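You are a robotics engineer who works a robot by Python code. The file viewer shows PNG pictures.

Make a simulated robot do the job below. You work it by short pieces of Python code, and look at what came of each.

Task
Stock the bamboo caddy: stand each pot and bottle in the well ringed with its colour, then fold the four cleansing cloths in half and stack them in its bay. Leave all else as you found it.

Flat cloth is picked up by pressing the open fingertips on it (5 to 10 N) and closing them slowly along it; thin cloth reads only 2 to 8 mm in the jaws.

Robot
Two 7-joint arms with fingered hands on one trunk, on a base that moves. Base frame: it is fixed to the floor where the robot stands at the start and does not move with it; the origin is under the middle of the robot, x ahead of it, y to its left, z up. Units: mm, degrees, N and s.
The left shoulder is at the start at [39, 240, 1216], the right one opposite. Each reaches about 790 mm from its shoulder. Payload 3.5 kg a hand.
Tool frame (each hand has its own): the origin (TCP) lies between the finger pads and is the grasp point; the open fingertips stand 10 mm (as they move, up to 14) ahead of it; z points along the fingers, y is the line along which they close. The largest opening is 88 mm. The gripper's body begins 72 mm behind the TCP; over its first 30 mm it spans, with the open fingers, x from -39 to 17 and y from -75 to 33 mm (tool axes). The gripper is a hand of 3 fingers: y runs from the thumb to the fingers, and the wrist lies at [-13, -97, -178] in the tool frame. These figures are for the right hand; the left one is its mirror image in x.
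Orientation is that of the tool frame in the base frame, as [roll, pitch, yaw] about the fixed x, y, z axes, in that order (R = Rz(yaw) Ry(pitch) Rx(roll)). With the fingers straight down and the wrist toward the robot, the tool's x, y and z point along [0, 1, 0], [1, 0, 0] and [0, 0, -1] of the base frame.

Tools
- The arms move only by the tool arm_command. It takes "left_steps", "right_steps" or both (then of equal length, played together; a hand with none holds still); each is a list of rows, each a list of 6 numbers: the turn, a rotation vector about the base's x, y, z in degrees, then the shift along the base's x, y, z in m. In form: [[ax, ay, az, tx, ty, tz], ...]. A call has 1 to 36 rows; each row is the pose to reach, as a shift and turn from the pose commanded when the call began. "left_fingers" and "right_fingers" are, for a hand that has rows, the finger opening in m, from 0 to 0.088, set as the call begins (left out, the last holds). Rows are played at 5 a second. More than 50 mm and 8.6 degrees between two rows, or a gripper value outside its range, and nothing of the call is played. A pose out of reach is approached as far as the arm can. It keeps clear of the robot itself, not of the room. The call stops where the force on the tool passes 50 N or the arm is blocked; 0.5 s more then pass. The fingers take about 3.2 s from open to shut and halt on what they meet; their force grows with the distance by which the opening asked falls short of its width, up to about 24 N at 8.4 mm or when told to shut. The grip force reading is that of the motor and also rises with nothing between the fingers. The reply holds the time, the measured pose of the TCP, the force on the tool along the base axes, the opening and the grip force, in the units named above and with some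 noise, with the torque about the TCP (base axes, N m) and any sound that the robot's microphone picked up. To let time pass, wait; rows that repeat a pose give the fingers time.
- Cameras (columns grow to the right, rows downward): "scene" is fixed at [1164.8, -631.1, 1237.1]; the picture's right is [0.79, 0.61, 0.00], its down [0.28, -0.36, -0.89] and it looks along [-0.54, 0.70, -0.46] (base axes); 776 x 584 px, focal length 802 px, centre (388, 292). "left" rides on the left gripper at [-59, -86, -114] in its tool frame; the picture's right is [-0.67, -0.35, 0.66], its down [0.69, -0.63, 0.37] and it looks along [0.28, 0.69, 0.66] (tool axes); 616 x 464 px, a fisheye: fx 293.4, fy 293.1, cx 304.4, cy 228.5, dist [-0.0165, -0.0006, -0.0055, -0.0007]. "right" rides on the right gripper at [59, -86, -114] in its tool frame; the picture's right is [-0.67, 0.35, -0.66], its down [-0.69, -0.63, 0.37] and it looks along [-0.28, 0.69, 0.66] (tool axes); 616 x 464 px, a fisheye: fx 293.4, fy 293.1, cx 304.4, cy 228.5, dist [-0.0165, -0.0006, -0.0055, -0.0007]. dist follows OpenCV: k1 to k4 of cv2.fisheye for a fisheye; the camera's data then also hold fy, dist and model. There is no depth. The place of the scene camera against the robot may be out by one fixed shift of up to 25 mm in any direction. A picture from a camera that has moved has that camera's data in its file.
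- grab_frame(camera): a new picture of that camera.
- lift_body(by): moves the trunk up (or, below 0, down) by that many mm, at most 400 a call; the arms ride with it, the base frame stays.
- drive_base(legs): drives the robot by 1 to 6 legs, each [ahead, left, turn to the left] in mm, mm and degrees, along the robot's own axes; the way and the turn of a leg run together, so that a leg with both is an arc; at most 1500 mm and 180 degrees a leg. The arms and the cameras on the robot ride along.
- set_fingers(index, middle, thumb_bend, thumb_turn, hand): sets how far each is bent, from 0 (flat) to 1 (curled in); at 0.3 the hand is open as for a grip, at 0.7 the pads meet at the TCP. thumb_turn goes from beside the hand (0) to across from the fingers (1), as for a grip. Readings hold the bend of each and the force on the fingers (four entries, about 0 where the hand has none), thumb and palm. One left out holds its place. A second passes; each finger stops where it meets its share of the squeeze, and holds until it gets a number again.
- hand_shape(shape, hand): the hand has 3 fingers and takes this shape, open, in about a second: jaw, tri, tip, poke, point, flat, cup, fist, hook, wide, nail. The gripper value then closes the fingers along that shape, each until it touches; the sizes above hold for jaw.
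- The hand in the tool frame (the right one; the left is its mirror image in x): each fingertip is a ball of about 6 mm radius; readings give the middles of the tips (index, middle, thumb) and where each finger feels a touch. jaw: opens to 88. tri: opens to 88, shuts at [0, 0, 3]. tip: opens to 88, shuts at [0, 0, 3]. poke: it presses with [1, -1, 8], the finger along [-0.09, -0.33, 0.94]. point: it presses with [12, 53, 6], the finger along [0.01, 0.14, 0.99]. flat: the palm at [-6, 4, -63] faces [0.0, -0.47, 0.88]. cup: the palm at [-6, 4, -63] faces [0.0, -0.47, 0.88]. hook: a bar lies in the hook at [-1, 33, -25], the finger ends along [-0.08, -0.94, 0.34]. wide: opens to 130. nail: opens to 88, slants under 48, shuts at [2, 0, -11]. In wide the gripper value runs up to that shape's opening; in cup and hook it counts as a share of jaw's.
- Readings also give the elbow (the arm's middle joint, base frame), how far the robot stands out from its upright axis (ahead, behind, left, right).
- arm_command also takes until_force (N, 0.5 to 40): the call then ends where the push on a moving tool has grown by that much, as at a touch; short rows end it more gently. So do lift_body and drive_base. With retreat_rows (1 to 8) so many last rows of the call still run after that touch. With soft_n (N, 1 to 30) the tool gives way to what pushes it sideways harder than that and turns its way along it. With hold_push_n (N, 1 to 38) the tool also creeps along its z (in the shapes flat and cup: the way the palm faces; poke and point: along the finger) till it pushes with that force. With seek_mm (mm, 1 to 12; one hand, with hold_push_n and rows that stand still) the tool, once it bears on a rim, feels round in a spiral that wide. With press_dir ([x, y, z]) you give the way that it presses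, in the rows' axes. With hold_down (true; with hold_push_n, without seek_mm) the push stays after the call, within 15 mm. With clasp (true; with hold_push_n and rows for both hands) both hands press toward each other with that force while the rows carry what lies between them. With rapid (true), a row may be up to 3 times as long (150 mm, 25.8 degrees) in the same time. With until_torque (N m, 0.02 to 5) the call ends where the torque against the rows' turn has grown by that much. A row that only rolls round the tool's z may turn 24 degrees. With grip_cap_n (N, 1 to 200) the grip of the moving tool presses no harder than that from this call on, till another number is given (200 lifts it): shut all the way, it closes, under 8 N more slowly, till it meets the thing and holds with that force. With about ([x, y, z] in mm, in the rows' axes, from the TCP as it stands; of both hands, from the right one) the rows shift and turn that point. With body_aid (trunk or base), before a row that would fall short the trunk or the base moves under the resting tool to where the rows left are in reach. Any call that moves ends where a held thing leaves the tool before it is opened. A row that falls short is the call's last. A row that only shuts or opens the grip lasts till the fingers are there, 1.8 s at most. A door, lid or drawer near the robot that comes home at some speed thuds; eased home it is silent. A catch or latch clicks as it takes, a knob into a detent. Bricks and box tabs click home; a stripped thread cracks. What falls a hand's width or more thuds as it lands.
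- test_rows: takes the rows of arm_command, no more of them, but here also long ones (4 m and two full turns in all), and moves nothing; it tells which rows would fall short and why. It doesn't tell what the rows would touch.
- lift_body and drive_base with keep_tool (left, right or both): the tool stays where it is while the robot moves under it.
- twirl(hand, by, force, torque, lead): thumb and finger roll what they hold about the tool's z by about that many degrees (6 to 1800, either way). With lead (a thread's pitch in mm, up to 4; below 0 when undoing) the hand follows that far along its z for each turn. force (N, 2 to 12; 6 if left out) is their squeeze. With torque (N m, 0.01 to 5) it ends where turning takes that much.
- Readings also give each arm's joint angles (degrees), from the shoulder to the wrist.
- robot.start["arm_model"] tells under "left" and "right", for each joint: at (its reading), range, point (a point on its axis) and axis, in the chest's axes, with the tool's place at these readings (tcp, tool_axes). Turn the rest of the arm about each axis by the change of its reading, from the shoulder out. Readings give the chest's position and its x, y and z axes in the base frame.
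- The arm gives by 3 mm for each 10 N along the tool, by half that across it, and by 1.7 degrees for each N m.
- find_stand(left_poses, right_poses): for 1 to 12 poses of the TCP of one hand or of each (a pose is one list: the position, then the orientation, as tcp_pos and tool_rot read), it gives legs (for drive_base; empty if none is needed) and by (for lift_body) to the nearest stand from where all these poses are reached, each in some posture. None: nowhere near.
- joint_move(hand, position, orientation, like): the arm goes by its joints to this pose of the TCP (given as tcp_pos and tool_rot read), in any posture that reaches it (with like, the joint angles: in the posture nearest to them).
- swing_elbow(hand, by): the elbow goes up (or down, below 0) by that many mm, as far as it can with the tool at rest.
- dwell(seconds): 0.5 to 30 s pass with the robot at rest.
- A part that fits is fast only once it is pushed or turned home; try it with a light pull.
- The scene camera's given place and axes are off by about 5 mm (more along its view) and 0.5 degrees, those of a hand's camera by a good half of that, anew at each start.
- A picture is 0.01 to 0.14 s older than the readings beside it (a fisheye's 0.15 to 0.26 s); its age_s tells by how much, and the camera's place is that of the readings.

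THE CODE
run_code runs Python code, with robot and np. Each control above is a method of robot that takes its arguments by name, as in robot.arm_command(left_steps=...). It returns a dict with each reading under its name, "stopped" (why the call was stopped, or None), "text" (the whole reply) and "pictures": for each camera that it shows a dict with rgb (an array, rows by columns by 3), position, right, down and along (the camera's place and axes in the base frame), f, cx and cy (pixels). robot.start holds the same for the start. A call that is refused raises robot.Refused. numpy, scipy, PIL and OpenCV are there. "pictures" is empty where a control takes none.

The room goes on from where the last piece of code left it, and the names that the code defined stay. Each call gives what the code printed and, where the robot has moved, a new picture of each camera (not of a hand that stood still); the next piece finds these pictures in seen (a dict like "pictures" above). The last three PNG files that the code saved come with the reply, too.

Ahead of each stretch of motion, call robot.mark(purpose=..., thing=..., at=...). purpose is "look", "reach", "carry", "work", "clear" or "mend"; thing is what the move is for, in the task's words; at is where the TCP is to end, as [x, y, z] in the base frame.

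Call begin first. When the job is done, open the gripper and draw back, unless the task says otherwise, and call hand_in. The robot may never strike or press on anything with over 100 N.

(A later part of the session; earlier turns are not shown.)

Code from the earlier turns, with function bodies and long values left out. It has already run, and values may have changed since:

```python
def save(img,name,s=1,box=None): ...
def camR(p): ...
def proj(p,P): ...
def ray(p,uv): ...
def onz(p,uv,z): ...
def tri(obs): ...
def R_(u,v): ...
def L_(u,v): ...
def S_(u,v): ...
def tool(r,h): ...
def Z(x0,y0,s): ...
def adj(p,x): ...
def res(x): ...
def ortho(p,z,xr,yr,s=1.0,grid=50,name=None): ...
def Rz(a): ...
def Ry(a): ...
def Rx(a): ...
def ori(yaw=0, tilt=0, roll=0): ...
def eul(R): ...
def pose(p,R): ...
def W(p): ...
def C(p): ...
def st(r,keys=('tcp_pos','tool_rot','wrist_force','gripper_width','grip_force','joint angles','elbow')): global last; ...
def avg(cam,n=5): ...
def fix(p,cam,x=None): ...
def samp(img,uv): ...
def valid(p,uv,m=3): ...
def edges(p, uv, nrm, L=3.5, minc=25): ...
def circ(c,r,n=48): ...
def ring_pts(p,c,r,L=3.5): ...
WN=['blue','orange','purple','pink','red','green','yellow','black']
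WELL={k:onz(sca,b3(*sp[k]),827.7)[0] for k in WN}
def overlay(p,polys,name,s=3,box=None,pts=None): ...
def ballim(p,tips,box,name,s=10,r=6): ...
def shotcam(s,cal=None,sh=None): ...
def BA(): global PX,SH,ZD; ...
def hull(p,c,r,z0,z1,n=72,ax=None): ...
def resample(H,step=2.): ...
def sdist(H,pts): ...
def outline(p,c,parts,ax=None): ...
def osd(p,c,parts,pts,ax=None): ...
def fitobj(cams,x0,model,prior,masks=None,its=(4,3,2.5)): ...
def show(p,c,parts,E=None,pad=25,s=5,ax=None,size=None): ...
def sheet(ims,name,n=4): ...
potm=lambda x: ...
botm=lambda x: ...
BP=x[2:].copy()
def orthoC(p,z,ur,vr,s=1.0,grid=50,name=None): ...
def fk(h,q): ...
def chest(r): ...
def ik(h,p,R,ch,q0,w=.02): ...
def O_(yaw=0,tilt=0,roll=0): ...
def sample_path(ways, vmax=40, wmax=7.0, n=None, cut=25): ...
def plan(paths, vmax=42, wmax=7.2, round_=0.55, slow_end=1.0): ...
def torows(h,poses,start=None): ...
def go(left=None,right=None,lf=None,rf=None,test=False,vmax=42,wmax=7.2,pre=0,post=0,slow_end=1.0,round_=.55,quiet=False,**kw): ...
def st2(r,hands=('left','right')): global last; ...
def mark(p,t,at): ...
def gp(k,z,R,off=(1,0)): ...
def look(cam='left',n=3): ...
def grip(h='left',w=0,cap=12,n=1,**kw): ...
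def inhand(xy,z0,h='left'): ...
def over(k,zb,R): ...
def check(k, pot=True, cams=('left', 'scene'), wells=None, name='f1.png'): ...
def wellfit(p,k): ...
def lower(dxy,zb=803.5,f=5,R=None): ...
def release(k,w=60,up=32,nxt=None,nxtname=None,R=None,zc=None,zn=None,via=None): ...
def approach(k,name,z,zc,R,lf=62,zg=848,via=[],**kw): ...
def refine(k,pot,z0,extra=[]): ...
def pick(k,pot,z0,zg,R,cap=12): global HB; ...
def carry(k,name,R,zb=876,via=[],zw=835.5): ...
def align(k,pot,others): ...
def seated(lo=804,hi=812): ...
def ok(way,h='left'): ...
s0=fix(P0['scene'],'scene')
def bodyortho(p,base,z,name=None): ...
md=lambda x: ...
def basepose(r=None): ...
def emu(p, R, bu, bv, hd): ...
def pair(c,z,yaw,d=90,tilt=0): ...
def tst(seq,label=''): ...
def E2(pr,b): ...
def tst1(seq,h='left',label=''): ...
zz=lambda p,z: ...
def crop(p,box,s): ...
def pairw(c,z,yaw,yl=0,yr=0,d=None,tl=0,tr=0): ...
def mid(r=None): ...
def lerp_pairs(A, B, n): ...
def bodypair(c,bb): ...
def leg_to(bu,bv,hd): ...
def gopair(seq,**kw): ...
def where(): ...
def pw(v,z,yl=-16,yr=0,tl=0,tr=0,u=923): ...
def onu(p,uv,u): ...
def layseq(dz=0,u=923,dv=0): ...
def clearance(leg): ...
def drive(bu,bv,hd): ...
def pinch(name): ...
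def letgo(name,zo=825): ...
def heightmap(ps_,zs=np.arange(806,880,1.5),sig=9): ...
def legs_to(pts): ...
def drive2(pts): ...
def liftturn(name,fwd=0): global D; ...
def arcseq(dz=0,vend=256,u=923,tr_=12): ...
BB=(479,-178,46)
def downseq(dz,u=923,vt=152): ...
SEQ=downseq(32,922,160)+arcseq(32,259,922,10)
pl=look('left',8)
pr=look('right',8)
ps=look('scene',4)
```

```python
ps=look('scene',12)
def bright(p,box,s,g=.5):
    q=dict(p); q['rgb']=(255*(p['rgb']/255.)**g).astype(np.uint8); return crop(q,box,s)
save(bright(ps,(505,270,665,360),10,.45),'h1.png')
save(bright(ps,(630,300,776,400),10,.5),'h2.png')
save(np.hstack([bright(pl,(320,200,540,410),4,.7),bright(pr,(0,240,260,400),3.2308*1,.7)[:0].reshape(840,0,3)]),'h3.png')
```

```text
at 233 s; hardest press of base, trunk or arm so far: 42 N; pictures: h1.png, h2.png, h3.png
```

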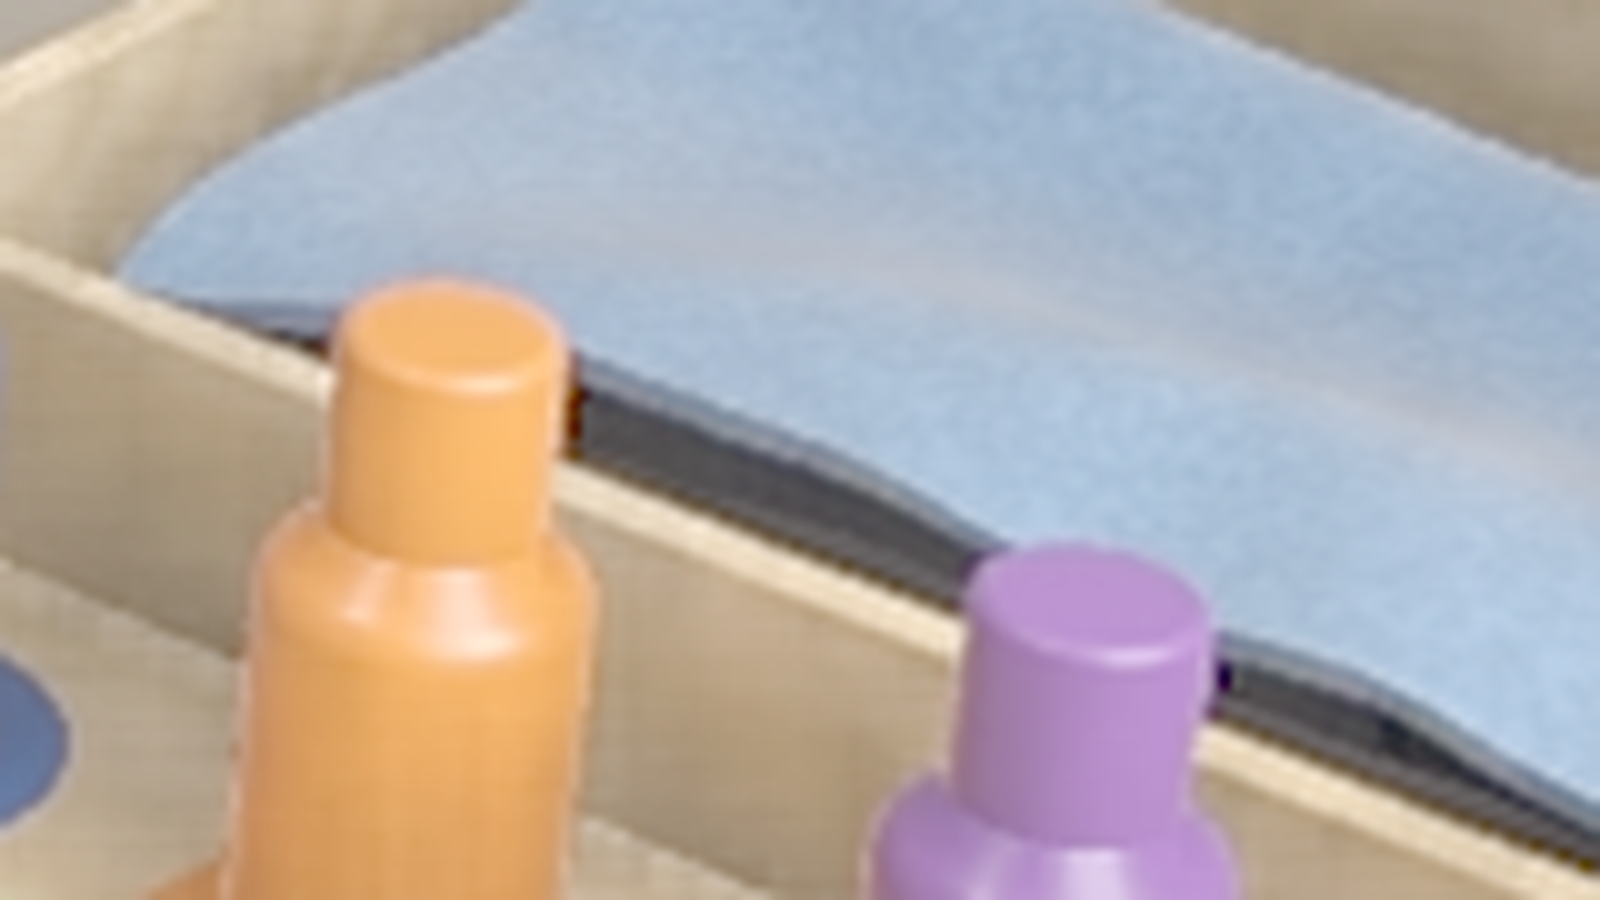

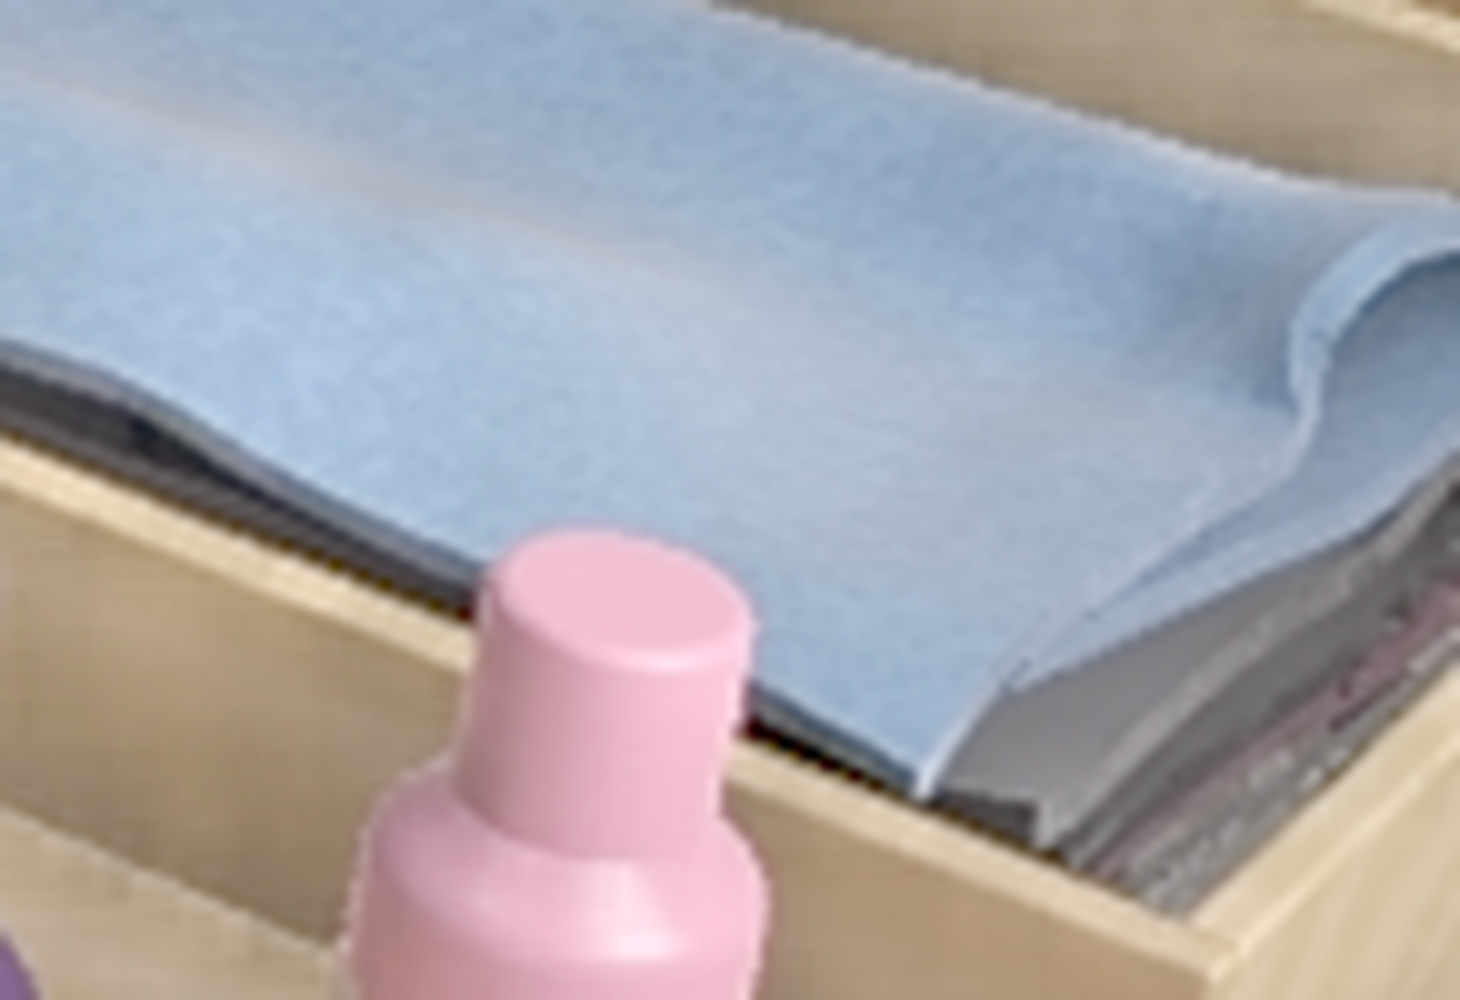

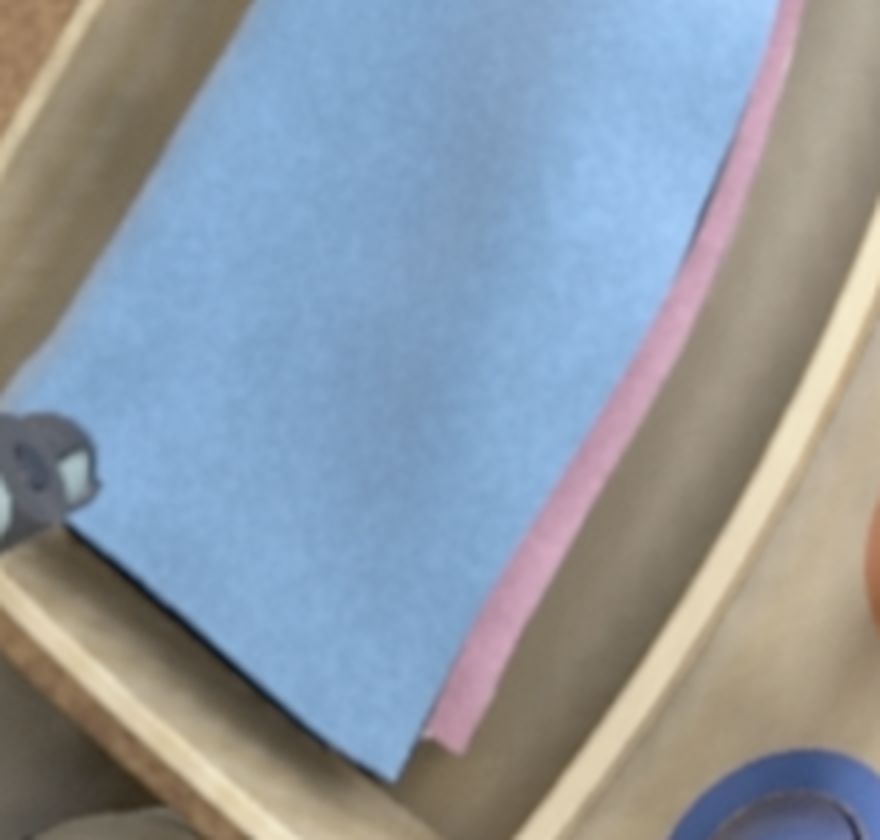

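```python
wl=[(W([815,175,1000]),O_(60)),(W([745,95,1020]),O_(52))]; wr=[(W([985,150,1000]),O_(60)),(W([915,-40,1020]),O_(48))]
tx=robot.test_rows(left_steps=torows('left',wl),right_steps=torows('right',wr))['text']; print(tx); assert 'every row' in tx
mark('clear','bamboo caddy',wl[-1][0])
go(left=wl,right=wr,lf=88,rf=88,vmax=32,post=2)
ps=look('scene',4); pl=look('left',3); pr=look('right',3)
for k in WN:
    c,n=wellfit(ps,k); print(k,np.round(C(c-WELL[k])[:2],1),n)
for k in WN:
    if k in WN[:4]:
        x,E,m=fitobj([ps],[*WELL[k][:2],BP[0],809.3,*BP[2:]],botm,[1,1,.05,3,.1,.05,.1],masks=[lambda e,k=k:e[:,1]<proj(ps,[*WELL[k][:2],845])[0,1]]); print(k,'offset',np.round(C([*(x[:2]-WELL[k][:2]),0])[:2],1),'base z',round(x[3],1))
save(np.hstack([crop(s0,(660,420,776,584),4),crop(ps,(660,420,776,584),4)]),'h1.png')
```

```text
every row is in reach
left fingertips at the last pose, as now bent (base frame): [[769.0, 21.0, 1017.0], [759.0, 31.0, 1017.0], [736.0, -6.0, 1018.0]]
right fingertips at the last pose, as now bent (base frame): [[918.0, -126.0, 1018.0], [927.0, -138.0, 1017.0], [889.0, -158.0, 1017.0]]
t 236.1 stopped: None ["left joints allow a turn about the tool's z of: [70.0, -30.0]", "right joints allow a turn about the tool's z of: [10.0, -140.0]", 'hardest press of base, trunk or arm so far: 42 N', 'stops so far: 1'] chest [483.0, -184.0, 1216.0]
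  left uv [745.3, 94.5, 1020.3] rot [-180.0, 0.1, 135.6] F [0.1, -0.3, -0.5] w 87.6 g 0.0 ff [0.0, 0.1, 0.0, 0.0, 0.0, 0.1] 
     elbow [549.0, 207.0, 1384.0] q [122.8, 31.0, -109.0, 126.2, 90.5, -83.7, 158.2] tips [[-5.4, 48.6, 2.2], [9.6, 49.9, 3.2], [-0.1, -49.6, 0.5]]
  right uv [914.8, -40.4, 1020.1] rot [179.9, -0.2, 131.6] F [-1.0, 1.4, -0.8] w 82.5 g 0.0 ff [0.0, 0.1, 0.0, 0.0, 0.0, 0.1] 
     elbow [876.0, -310.0, 982.0] q [27.0, 28.8, -9.1, 138.5, 90.5, -153.8, 98.6] tips [[4.9, 49.3, 2.2], [-9.7, 49.7, 3.6], [-0.6, -50.3, 1.1]]
blue [-0.  0.] 35
orange [-0.1  0. ] 30
purple [-0.  -0.1] 32
pink [0.1 0. ] 26
red [-0.  -0.1] 34
green [ 0.1 -0. ] 37
yellow [-0.1 -0.1] 34
black [-0.1  0.2] 37
blue offset [-0.5 -0.3] base z 810.3
orange offset [0.8 0.2] base z 810.7
purple offset [-0.7 -0.3] base z 809.8
pink offset [1.7 0.2] base z 810.7
at 236 s; hardest press of base, trunk or arm so far: 42 N; pictures: scene, right, left, h1.png
```

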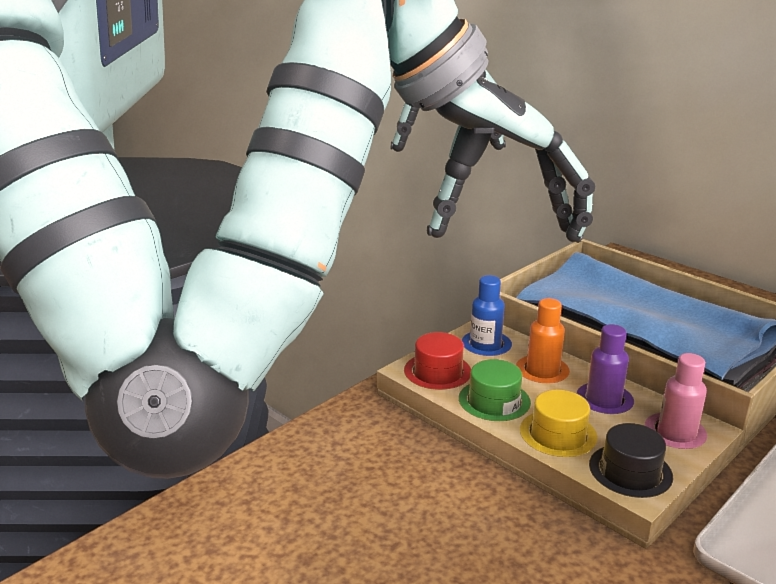

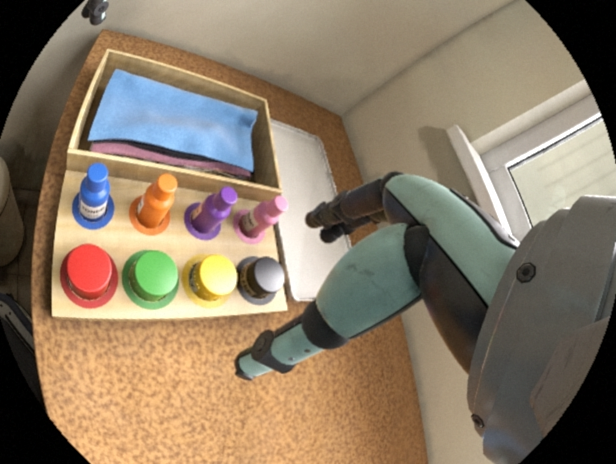

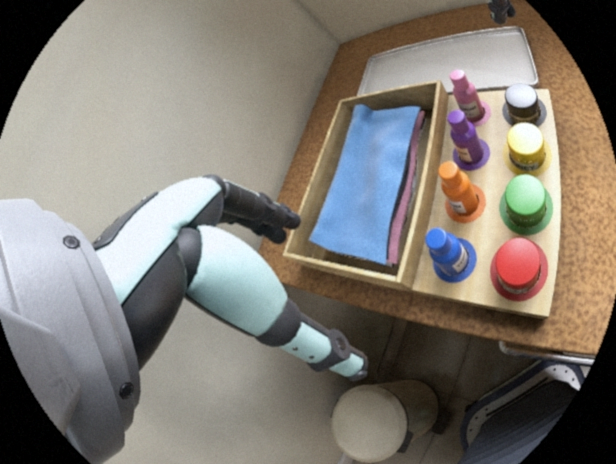

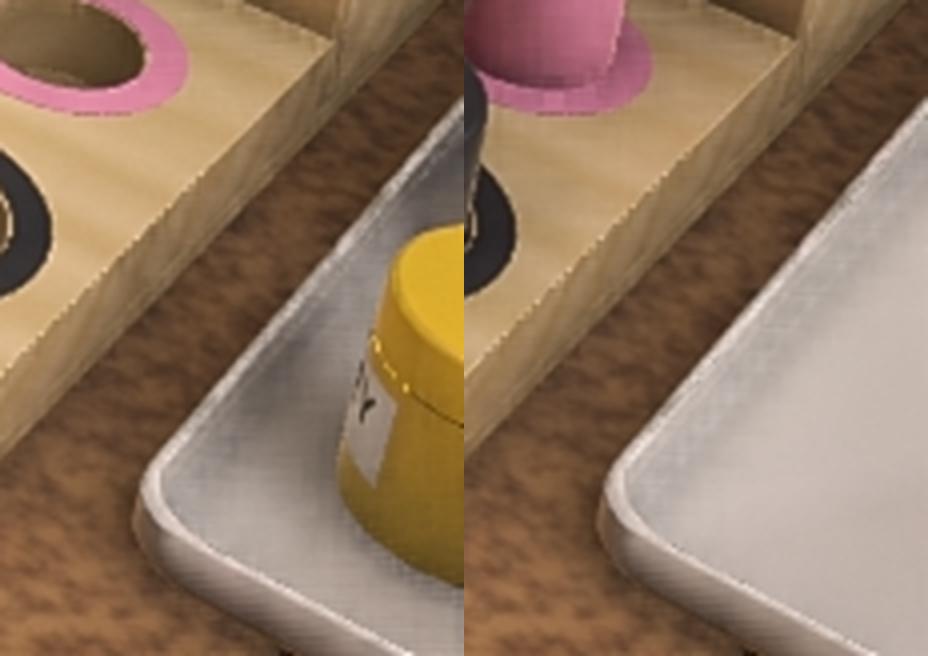

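```python
pl=look('left',10); pr=look('right',10)
save(bright(pr,(70,55,280,195),7,.6),'h1.png')
save(bright(pl,(290,85,450,285),6,.6),'h2.png')
save(np.hstack([orthoC(pl,711,(600,850),(-200,100),2),orthoC(pl,0,(200,700),(0,600),1)]),'h3.png')
```

```text
at 236 s; hardest press of base, trunk or arm so far: 42 N; pictures: h1.png, h2.png, h3.png
```

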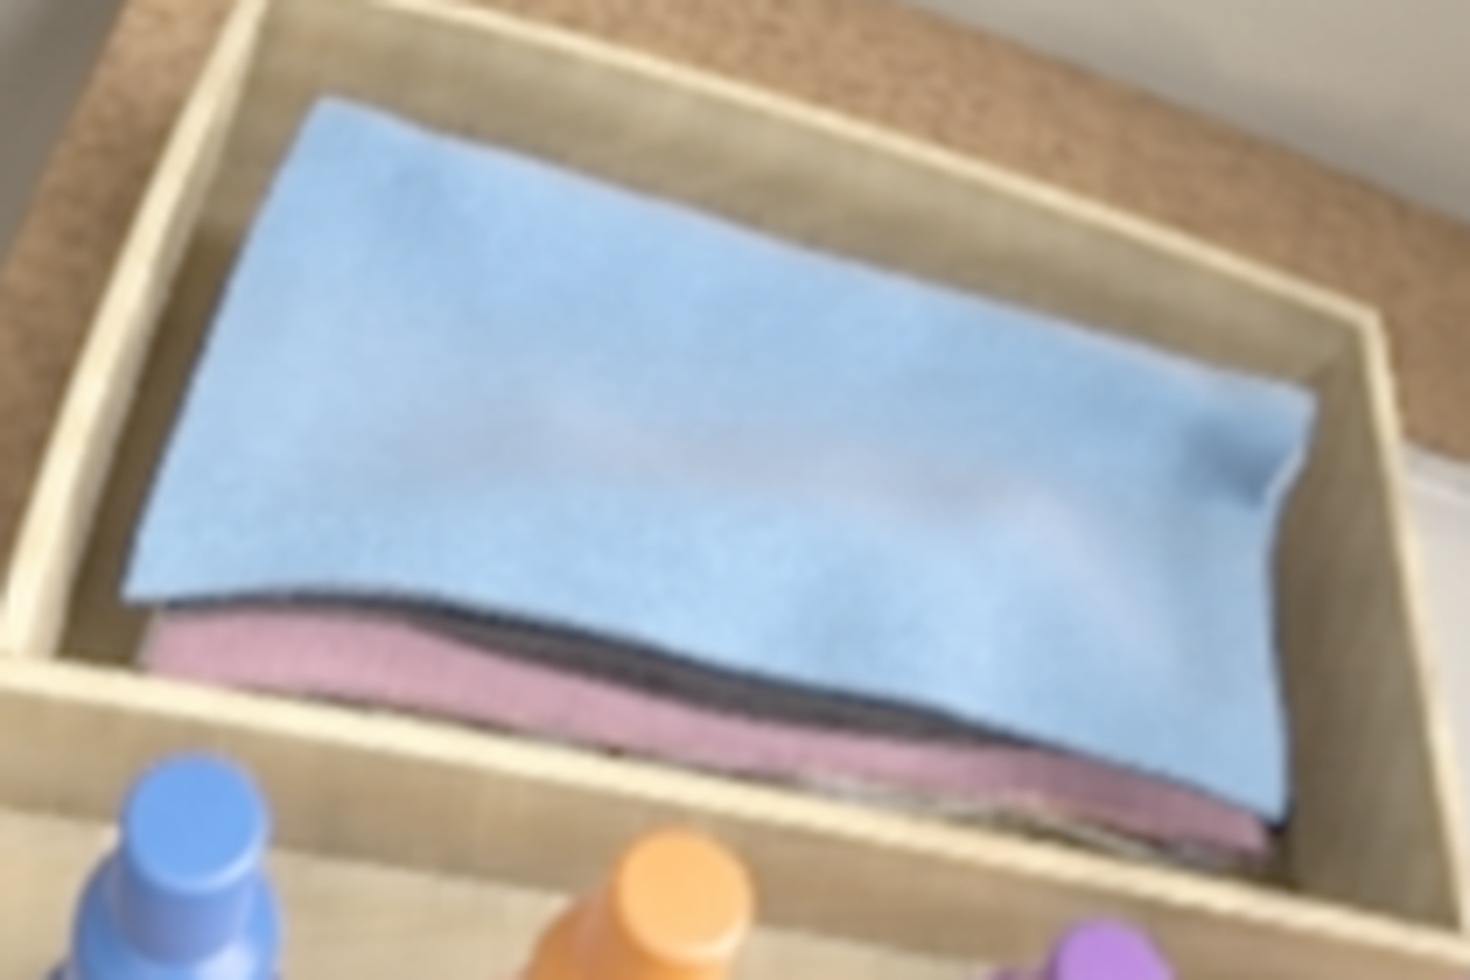

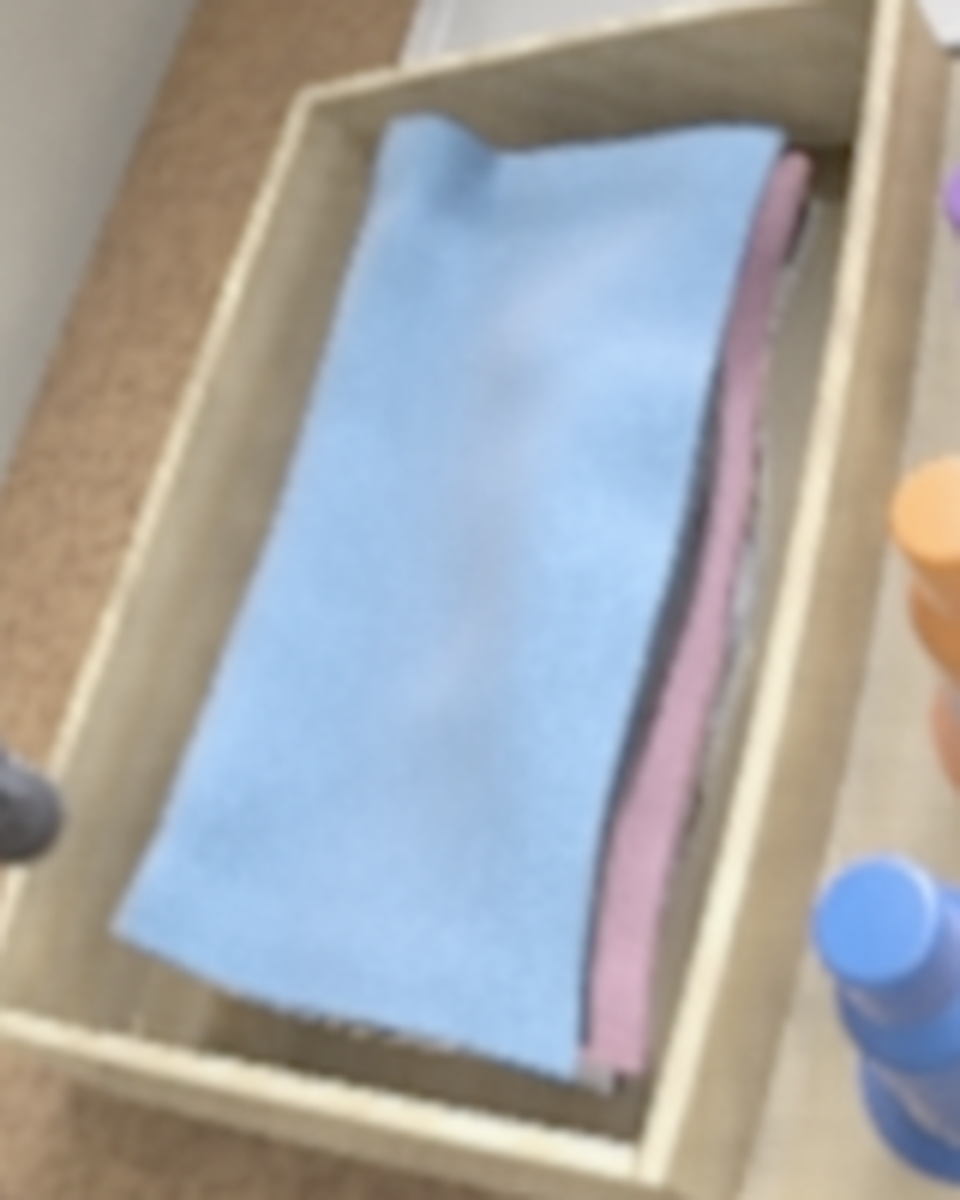

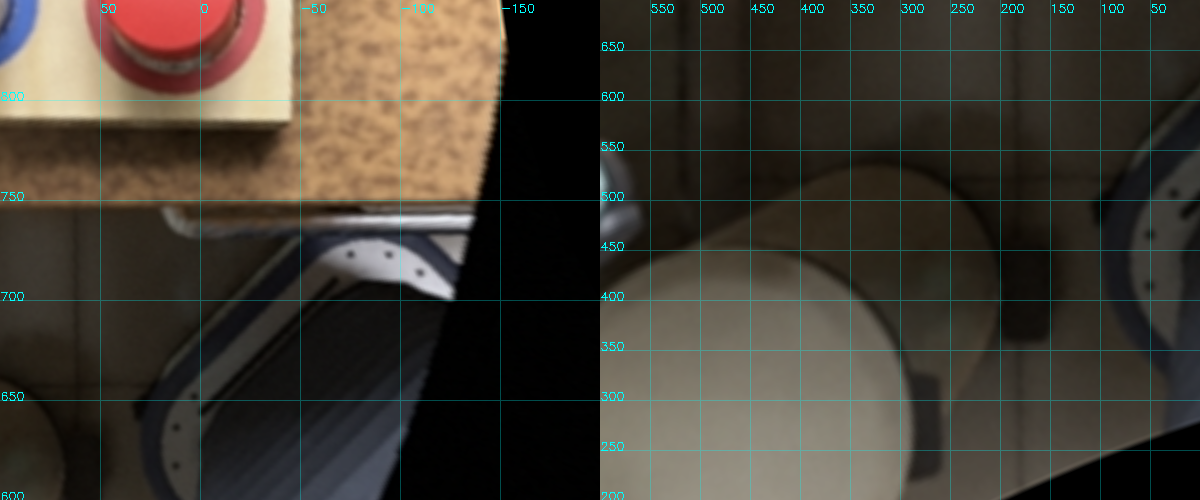

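Request:
hand_in()

```text
Handed in.
```

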